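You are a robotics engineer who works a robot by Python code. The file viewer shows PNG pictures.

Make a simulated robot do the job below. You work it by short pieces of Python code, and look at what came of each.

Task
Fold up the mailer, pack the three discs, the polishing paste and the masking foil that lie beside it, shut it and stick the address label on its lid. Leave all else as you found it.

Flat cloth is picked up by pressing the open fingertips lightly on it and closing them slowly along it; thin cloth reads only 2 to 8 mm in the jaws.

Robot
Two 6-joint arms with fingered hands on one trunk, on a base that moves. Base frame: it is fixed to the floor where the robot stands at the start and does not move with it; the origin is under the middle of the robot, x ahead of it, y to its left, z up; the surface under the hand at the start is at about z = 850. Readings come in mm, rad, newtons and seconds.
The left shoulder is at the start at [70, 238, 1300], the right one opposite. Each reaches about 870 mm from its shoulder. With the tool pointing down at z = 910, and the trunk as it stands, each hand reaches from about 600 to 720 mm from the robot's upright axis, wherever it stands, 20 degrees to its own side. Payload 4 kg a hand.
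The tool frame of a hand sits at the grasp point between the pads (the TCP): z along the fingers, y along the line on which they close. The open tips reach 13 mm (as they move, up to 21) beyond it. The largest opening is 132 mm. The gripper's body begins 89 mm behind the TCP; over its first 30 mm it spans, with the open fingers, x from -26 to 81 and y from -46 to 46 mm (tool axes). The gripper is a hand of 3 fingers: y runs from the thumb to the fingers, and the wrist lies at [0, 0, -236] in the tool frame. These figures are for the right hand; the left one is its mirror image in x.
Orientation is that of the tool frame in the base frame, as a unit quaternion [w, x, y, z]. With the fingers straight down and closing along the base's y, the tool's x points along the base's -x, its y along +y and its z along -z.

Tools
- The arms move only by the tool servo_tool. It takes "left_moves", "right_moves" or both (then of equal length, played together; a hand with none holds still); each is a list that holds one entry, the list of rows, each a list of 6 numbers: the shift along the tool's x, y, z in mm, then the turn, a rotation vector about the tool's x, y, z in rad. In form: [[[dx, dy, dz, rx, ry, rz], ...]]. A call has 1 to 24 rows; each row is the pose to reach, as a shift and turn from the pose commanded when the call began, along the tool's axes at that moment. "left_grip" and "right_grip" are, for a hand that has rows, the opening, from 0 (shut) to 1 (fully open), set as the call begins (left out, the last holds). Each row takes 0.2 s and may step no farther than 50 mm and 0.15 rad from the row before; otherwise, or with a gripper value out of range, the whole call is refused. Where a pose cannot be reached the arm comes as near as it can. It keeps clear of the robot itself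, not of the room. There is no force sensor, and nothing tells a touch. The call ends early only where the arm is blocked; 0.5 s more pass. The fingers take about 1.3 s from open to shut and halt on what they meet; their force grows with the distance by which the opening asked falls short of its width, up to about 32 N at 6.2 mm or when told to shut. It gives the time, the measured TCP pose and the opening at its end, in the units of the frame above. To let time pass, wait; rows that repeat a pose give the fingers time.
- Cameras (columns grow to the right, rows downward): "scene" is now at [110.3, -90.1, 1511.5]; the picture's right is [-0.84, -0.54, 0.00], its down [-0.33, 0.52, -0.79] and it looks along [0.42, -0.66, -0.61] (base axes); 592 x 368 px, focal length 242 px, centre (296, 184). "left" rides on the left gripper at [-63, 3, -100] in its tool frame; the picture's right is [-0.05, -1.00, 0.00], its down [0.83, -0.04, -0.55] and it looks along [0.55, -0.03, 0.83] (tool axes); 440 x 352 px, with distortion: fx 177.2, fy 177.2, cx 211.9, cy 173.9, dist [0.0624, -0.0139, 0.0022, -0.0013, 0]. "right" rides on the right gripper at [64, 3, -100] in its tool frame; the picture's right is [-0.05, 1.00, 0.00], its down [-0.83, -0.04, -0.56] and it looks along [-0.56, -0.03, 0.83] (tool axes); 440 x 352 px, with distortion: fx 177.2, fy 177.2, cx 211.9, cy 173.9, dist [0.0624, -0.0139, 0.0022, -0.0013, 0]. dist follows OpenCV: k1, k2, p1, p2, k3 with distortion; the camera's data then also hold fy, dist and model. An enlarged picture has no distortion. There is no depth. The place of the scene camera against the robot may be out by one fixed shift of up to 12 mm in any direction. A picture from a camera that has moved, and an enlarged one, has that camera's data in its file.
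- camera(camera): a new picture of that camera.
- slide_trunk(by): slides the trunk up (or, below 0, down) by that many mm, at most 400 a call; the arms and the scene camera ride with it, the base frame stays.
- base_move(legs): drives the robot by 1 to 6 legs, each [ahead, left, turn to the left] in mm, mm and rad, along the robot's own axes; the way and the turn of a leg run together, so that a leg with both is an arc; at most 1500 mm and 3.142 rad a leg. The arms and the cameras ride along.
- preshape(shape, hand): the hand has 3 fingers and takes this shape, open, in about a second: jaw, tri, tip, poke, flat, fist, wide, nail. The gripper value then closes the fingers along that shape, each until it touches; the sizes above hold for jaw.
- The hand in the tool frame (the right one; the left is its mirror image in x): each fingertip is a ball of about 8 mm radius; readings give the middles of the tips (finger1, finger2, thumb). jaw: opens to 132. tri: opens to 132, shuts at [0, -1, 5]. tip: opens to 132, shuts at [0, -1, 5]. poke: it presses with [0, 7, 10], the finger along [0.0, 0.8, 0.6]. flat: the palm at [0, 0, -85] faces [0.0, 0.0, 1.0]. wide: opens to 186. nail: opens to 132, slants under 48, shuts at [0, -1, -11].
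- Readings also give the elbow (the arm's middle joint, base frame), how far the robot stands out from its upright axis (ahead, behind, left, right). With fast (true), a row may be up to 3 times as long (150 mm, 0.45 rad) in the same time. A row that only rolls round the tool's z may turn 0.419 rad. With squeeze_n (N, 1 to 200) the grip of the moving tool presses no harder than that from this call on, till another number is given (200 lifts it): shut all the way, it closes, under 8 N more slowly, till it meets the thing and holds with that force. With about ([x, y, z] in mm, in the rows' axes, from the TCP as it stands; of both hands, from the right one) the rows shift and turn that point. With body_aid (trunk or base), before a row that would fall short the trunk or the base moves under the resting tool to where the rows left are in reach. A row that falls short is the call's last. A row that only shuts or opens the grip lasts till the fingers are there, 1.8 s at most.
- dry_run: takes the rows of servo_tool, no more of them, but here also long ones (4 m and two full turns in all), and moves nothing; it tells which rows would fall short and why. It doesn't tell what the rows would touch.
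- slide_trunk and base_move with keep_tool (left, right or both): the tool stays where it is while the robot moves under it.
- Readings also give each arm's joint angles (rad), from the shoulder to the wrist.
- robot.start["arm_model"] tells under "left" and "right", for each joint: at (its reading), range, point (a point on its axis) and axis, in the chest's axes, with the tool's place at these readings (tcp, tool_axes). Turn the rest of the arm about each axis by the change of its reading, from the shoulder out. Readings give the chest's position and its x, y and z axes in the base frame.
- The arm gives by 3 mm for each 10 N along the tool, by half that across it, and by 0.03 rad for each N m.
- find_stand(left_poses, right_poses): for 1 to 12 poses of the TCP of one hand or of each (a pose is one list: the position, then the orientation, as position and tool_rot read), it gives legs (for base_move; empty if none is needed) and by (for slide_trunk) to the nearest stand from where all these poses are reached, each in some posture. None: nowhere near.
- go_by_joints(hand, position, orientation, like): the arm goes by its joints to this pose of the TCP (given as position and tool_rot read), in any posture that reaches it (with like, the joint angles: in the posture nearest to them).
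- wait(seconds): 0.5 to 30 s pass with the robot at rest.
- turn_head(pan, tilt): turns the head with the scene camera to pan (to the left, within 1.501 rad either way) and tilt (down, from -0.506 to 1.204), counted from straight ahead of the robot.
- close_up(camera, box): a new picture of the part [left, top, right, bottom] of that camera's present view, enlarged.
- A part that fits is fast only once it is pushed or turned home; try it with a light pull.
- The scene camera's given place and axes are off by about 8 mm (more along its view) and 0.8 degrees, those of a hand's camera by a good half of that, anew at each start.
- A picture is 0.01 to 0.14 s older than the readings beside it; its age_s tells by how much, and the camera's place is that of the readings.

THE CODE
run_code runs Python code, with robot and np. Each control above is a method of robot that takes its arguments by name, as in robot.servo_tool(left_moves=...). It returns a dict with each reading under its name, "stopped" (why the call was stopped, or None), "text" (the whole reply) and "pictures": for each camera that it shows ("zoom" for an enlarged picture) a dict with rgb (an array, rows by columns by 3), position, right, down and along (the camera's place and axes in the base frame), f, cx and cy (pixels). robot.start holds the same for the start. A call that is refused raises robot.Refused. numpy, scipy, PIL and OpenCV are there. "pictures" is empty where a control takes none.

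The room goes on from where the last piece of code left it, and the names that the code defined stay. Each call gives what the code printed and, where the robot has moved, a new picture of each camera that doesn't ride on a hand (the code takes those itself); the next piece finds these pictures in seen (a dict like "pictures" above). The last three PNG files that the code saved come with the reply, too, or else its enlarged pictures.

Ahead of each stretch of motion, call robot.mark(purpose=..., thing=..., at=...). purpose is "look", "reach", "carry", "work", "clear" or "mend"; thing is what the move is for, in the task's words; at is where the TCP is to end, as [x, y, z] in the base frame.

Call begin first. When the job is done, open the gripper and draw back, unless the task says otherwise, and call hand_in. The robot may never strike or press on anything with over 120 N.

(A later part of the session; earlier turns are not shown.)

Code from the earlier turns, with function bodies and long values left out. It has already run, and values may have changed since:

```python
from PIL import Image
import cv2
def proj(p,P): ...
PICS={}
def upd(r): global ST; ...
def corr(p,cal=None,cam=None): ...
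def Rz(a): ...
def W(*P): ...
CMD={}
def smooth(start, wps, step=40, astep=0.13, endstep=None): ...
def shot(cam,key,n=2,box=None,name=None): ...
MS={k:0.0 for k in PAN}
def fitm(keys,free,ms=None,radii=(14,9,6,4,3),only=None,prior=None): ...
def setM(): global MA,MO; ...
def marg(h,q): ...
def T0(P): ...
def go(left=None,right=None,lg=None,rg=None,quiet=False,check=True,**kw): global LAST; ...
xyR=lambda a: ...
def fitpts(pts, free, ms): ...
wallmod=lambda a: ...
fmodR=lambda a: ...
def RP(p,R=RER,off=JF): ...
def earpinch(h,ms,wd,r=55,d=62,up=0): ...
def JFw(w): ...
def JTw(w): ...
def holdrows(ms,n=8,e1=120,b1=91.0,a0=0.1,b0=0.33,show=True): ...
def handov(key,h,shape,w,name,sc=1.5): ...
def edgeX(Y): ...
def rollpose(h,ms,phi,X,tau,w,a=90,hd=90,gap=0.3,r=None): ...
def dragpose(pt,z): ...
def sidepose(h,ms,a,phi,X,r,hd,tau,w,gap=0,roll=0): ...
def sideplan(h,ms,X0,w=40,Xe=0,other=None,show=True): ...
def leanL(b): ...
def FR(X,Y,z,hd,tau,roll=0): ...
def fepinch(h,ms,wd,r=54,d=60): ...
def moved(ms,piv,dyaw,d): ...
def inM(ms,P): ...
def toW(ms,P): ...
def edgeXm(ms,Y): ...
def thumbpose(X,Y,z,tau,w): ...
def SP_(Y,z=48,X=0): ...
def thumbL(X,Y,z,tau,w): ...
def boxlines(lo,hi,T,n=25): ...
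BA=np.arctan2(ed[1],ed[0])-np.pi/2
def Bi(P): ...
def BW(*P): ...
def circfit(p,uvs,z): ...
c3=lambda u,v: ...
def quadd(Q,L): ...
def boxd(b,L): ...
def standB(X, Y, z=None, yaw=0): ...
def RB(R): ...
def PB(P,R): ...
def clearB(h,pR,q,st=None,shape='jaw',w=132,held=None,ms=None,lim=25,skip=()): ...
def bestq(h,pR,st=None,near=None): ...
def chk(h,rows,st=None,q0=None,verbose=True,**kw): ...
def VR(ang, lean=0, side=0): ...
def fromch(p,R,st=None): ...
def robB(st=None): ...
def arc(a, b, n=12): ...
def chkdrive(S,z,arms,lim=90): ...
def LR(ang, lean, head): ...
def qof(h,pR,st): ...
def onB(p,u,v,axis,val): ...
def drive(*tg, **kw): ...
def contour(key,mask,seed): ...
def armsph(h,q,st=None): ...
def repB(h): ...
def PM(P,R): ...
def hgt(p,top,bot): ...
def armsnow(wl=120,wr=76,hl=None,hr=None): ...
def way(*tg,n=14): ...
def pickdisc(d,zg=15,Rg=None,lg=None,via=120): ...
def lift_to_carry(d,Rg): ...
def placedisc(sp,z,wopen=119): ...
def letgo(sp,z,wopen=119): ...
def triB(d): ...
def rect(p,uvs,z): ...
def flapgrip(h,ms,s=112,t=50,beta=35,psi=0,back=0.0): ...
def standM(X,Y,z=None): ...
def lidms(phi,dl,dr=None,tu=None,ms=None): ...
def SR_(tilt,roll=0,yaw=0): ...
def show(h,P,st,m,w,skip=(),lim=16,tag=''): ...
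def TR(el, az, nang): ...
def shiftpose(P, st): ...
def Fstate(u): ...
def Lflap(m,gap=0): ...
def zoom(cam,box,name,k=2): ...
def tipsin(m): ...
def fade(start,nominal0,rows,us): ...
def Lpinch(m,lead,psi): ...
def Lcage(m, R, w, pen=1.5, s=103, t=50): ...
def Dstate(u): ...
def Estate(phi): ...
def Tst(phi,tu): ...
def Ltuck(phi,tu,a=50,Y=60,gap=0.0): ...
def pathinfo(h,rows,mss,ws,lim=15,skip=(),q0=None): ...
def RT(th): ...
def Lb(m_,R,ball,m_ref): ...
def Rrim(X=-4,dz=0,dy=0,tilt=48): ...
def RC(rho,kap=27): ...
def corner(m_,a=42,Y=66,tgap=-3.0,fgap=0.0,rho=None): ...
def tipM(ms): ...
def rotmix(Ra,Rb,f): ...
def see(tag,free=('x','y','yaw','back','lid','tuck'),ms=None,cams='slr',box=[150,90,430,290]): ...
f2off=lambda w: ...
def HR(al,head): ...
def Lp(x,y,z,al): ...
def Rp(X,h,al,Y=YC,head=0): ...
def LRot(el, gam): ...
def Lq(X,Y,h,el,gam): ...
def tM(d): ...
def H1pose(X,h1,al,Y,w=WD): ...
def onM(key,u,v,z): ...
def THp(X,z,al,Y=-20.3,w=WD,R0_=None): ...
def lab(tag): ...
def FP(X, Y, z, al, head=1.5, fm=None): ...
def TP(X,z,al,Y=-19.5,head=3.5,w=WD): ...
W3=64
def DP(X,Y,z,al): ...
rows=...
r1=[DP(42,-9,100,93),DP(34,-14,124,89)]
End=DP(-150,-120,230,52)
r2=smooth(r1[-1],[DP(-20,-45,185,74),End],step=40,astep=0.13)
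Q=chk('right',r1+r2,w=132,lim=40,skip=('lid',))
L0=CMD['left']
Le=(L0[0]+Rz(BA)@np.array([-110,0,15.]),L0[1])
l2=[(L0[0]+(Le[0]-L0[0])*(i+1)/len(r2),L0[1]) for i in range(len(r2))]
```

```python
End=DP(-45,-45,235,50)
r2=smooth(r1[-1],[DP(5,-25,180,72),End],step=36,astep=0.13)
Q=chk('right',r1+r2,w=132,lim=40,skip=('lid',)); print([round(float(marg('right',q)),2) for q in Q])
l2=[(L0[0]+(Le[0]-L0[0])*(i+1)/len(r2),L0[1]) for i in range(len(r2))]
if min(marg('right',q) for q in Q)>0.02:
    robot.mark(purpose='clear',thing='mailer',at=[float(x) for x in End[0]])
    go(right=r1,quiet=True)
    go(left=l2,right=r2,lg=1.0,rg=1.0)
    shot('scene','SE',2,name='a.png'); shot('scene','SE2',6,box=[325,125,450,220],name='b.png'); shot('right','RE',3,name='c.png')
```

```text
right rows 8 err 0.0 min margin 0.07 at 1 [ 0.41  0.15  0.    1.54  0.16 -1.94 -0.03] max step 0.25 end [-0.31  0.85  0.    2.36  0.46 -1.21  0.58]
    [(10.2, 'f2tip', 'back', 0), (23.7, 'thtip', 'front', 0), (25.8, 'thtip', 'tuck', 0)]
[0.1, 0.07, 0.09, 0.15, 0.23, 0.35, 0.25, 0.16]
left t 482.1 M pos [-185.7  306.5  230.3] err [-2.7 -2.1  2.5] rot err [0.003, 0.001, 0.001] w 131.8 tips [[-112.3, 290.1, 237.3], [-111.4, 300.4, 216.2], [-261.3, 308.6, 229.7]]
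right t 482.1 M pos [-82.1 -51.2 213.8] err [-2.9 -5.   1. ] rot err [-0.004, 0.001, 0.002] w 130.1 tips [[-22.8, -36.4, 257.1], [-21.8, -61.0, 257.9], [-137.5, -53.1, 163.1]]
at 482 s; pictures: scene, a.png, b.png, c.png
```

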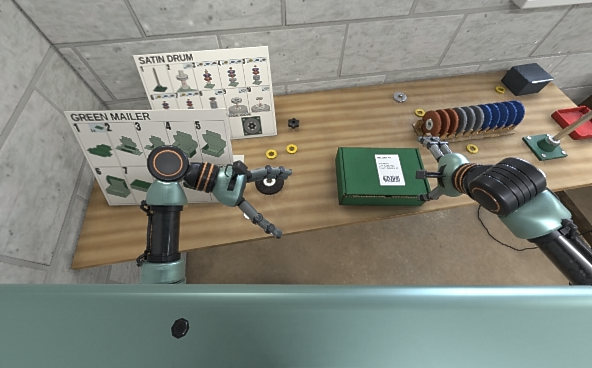

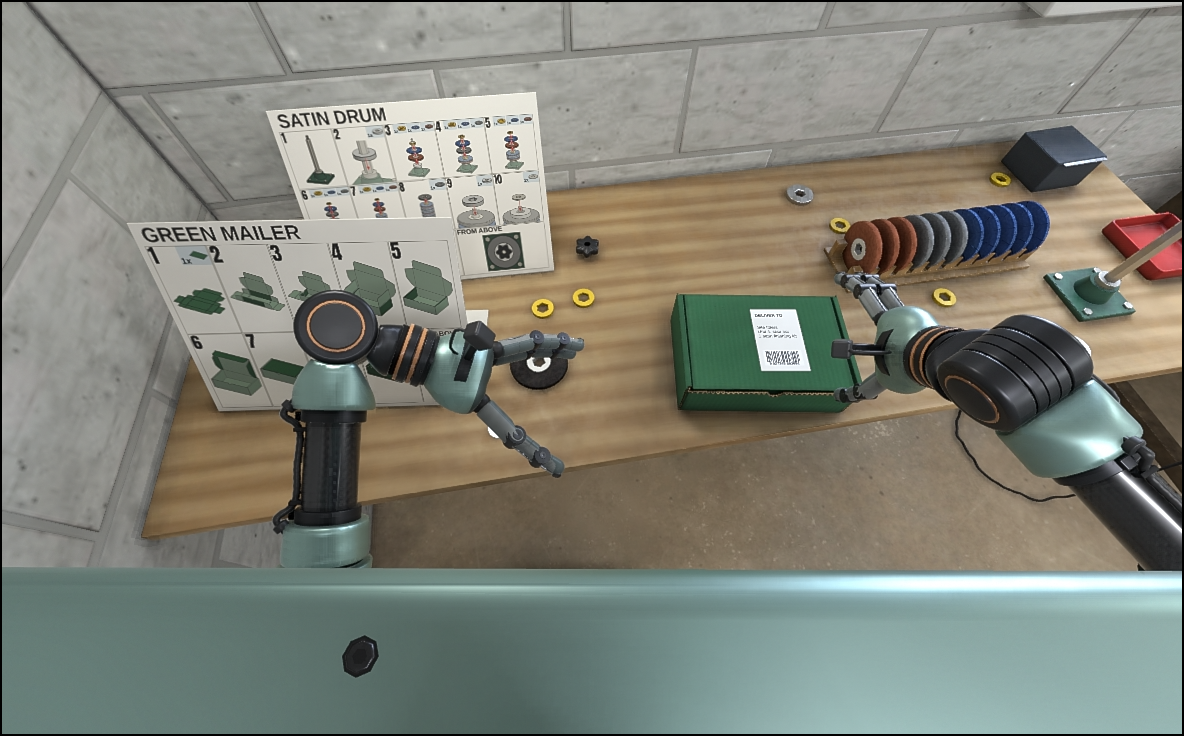

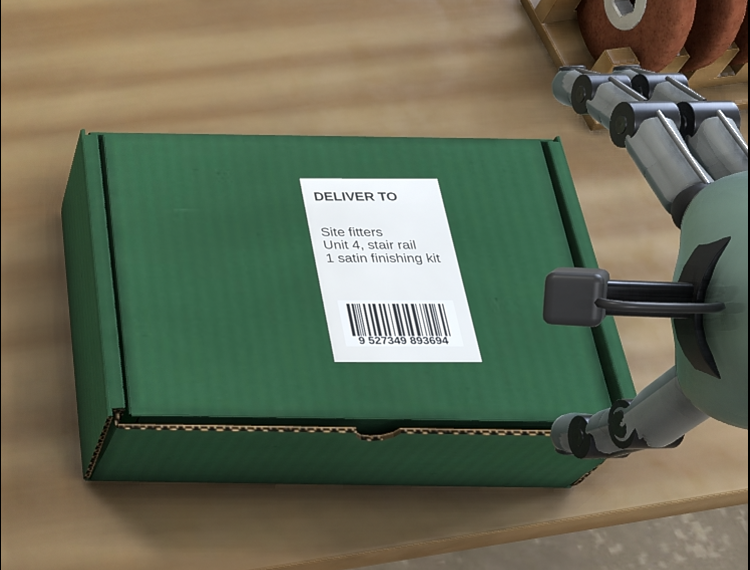

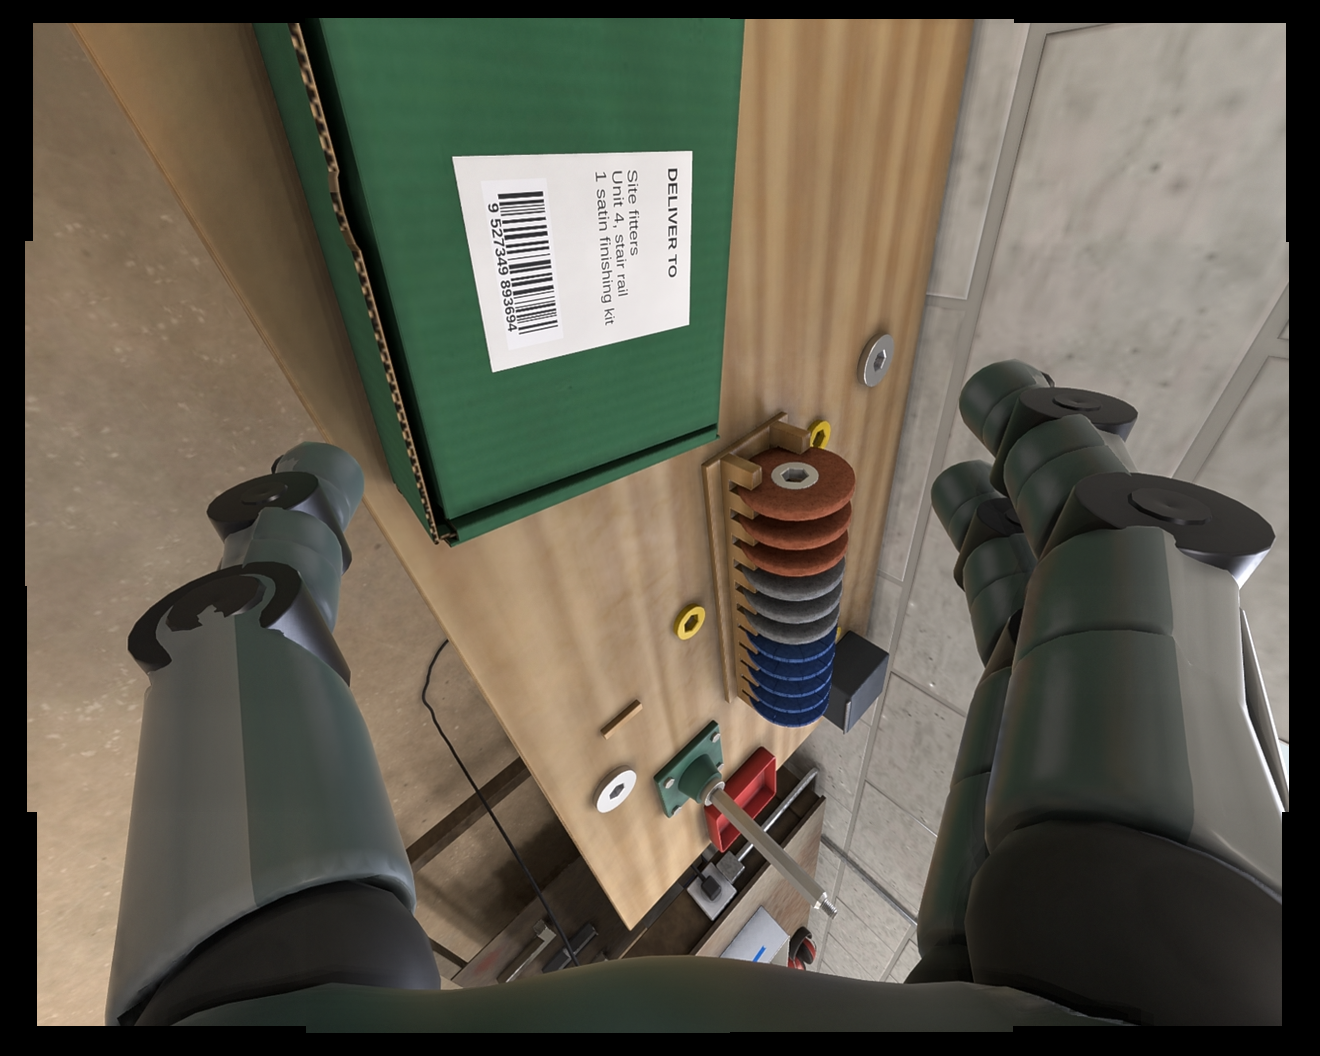

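```python
upd(robot.wait(seconds=3))
shot('scene','SE3',6,box=[325,125,450,220]); shot('left','LE3',4,box=[20,0,220,150]); shot('right','RE3',2)
m=fitm(['SE3','RE3','LE3'],['x','y','yaw','lid','back','front'],ms=MS); print('phi',m['back']+m['lid']-90)
MS.update({k:m[k] for k in ('x','y','yaw')}); setM()
print('label',[onM('SE3',u,v,z).tolist() for u,v,z in((299,178,81),(438,179,81),(482,362,77),(333,362,77))])
print('corners B',[Bi(W(x,y,0))[:2].round(0) for x,y in((-93,135),(-93,-135),(92,135),(92,-135))])
Image.fromarray(PICS['LE3']['rgb']).save('a.png')
ks=list(PICS.keys()); print(ks[:14])
p0=PICS[ks[1]] if len(ks)>1 else None
big=[k for k in ks[:25] if PICS[k]['rgb'].shape[1]>=900]; print([(k,PICS[k]['rgb'].shape) for k in big])
Image.fromarray(PICS[big[0]]['rgb']).save('b.png'); Image.fromarray(PICS[big[1]]['rgb']).save('c.png')
```

```text
fit {'x': 399.6, 'y': 149.3, 'yaw': 1.6, 'lid': 90.1, 'back': 91.6, 'front': 85.7} med 0.96
phi 91.64566423807565
label [[60.0, 15.0, 81.0], [60.6, -61.9, 81.0], [-53.0, -64.3, 77.0], [-54.2, 12.9, 77.0]]
corners B [array([ 62., 170.]), array([ 13., -96.]), array([244., 136.]), array([ 195., -129.])]
['L0', 'R0', 'S2', 'S3', 'L1', 'R1', 'Rpoke', 'Rnail', 'L2', 'R2', 'S4', 'S5', 'L5', 'R5']
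[('L0', (1056, 1320, 3)), ('R0', (1056, 1320, 3)), ('S2', (744, 1176, 3)), ('S3', (1104, 1776, 3)), ('L1', (1056, 1320, 3)), ('R1', (1056, 1320, 3)), ('S4', (840, 1000, 3))]
at 485 s; pictures: scene, a.png, b.png, c.png
```

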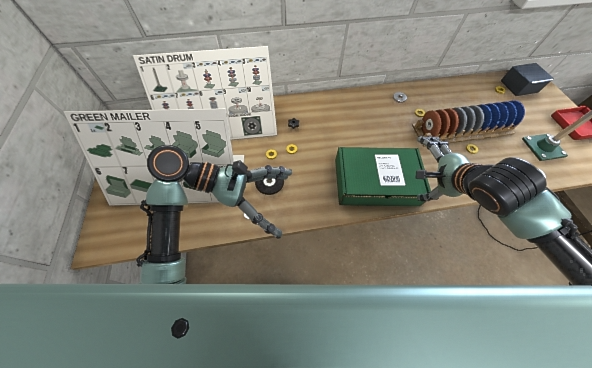

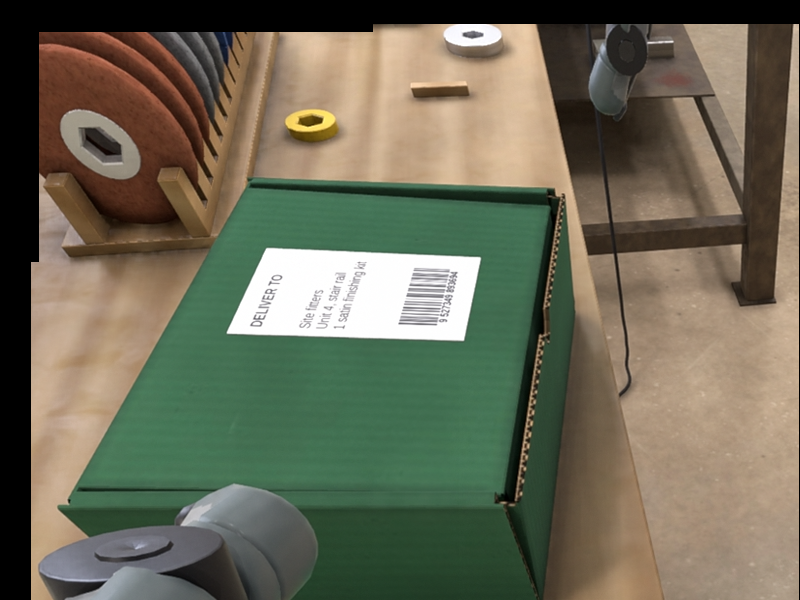

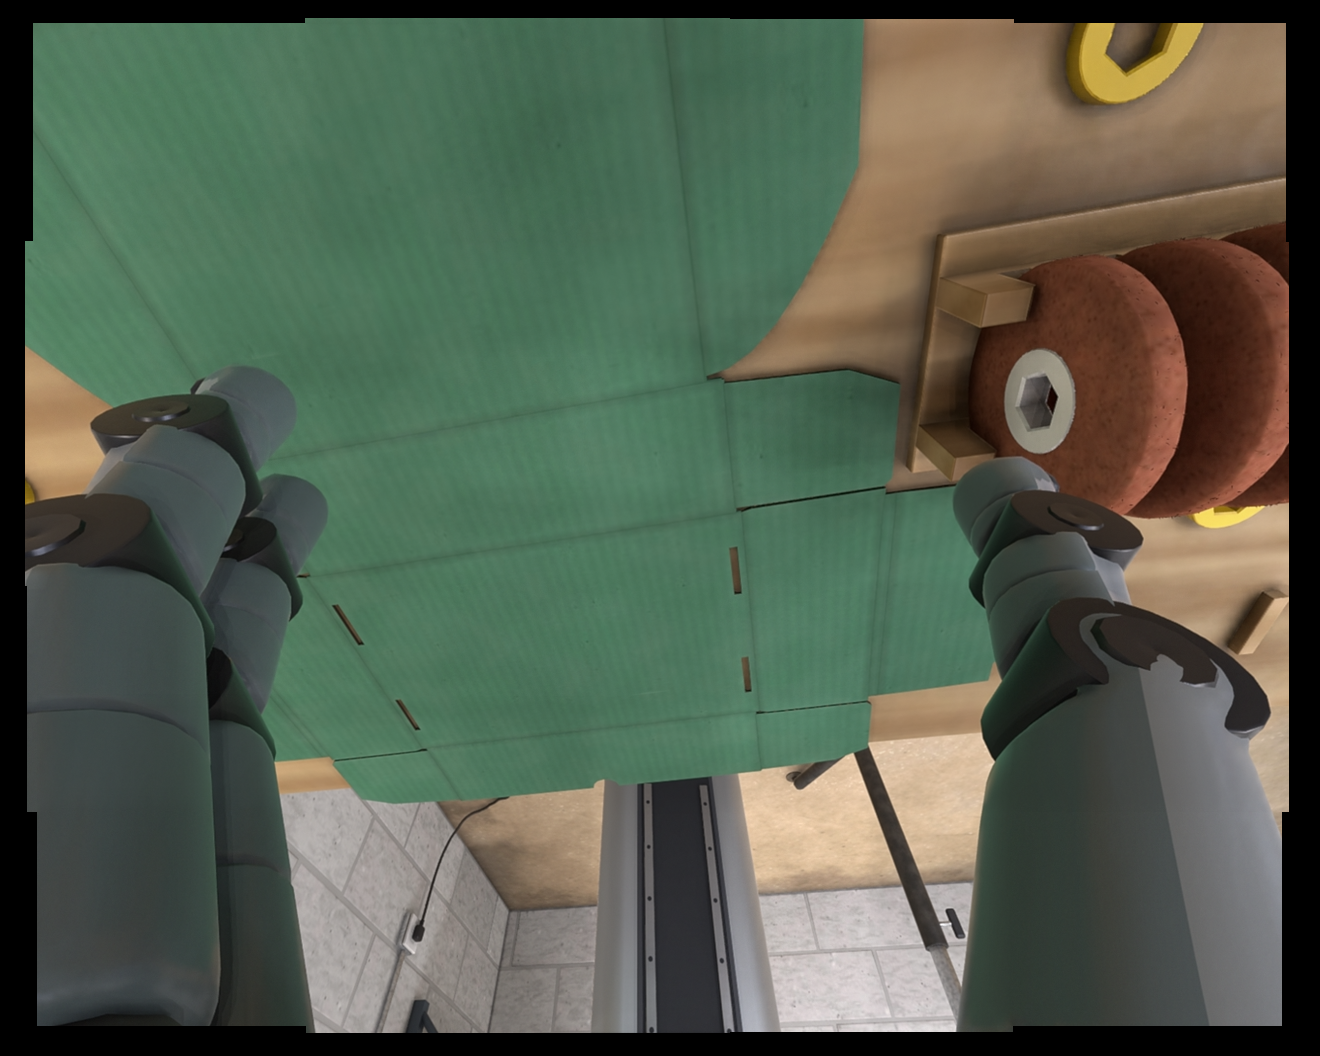

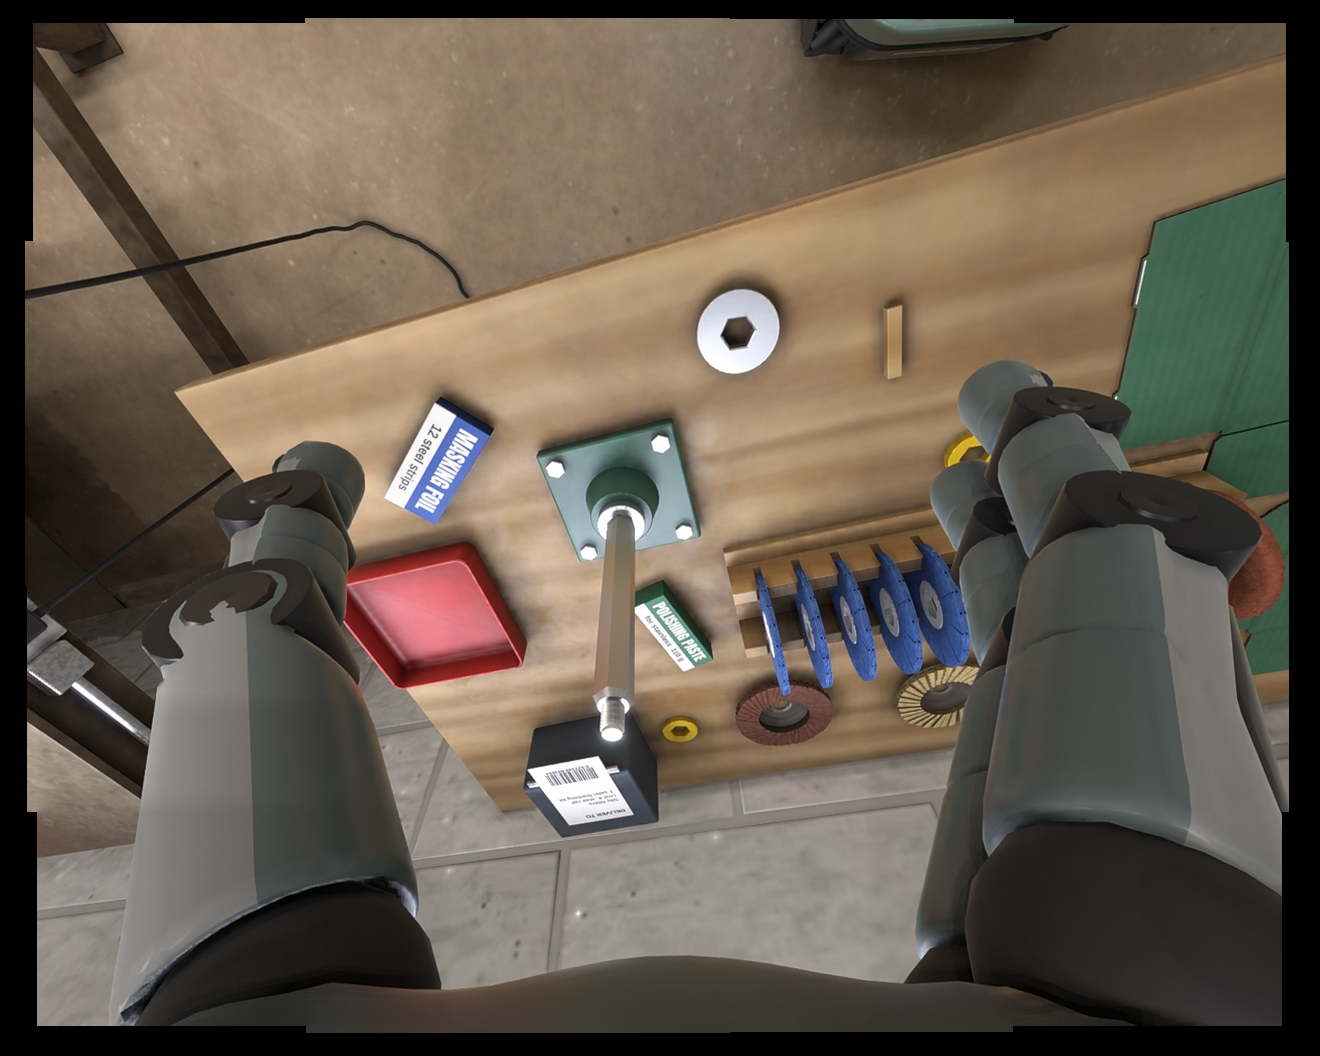

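```python
shot('scene','SE4',3)
def top(key,z=4):
    p=corr(PICS[key]); X,Y=np.meshgrid(np.arange(620,-20,-1.25),np.arange(620,-980,-1.25),indexing='ij')
    P=BW(np.c_[X.ravel(),Y.ravel(),np.full(X.size,z)]); uv=proj(p,P).reshape(X.shape+(2,)).astype(np.float32)-.5
    return cv2.remap(p['rgb'],uv[...,0],uv[...,1],cv2.INTER_LINEAR)
Image.fromarray(np.vstack([top('S3'),top('SE4')])).save('a.png')
```

```text
at 485 s; pictures: a.png
```

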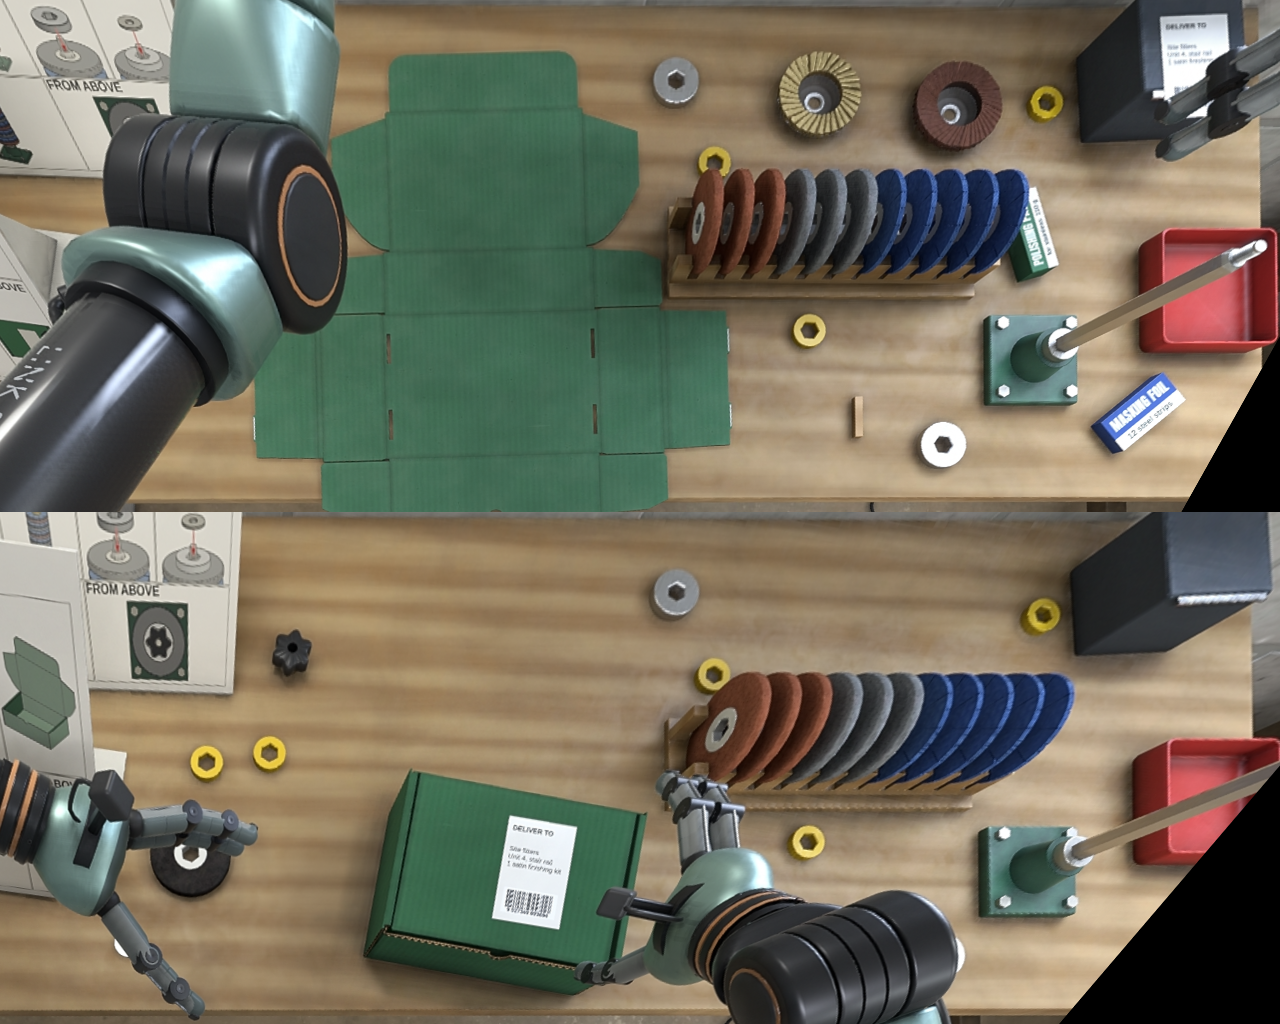

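View /workdir/runs/start0/a.png

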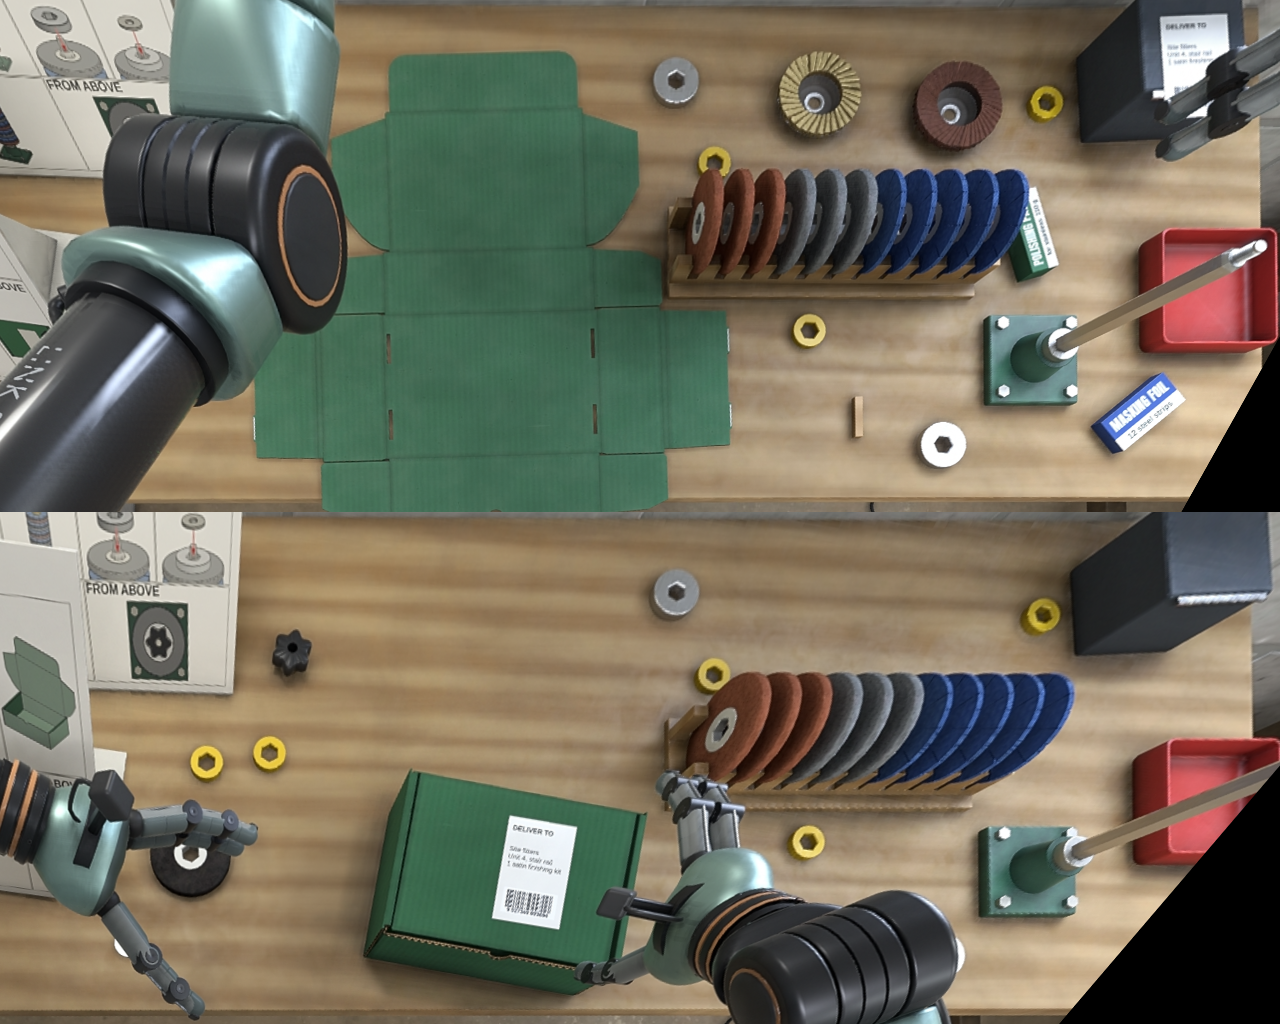

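Request:
hand_in()

```text
Handed in.
```

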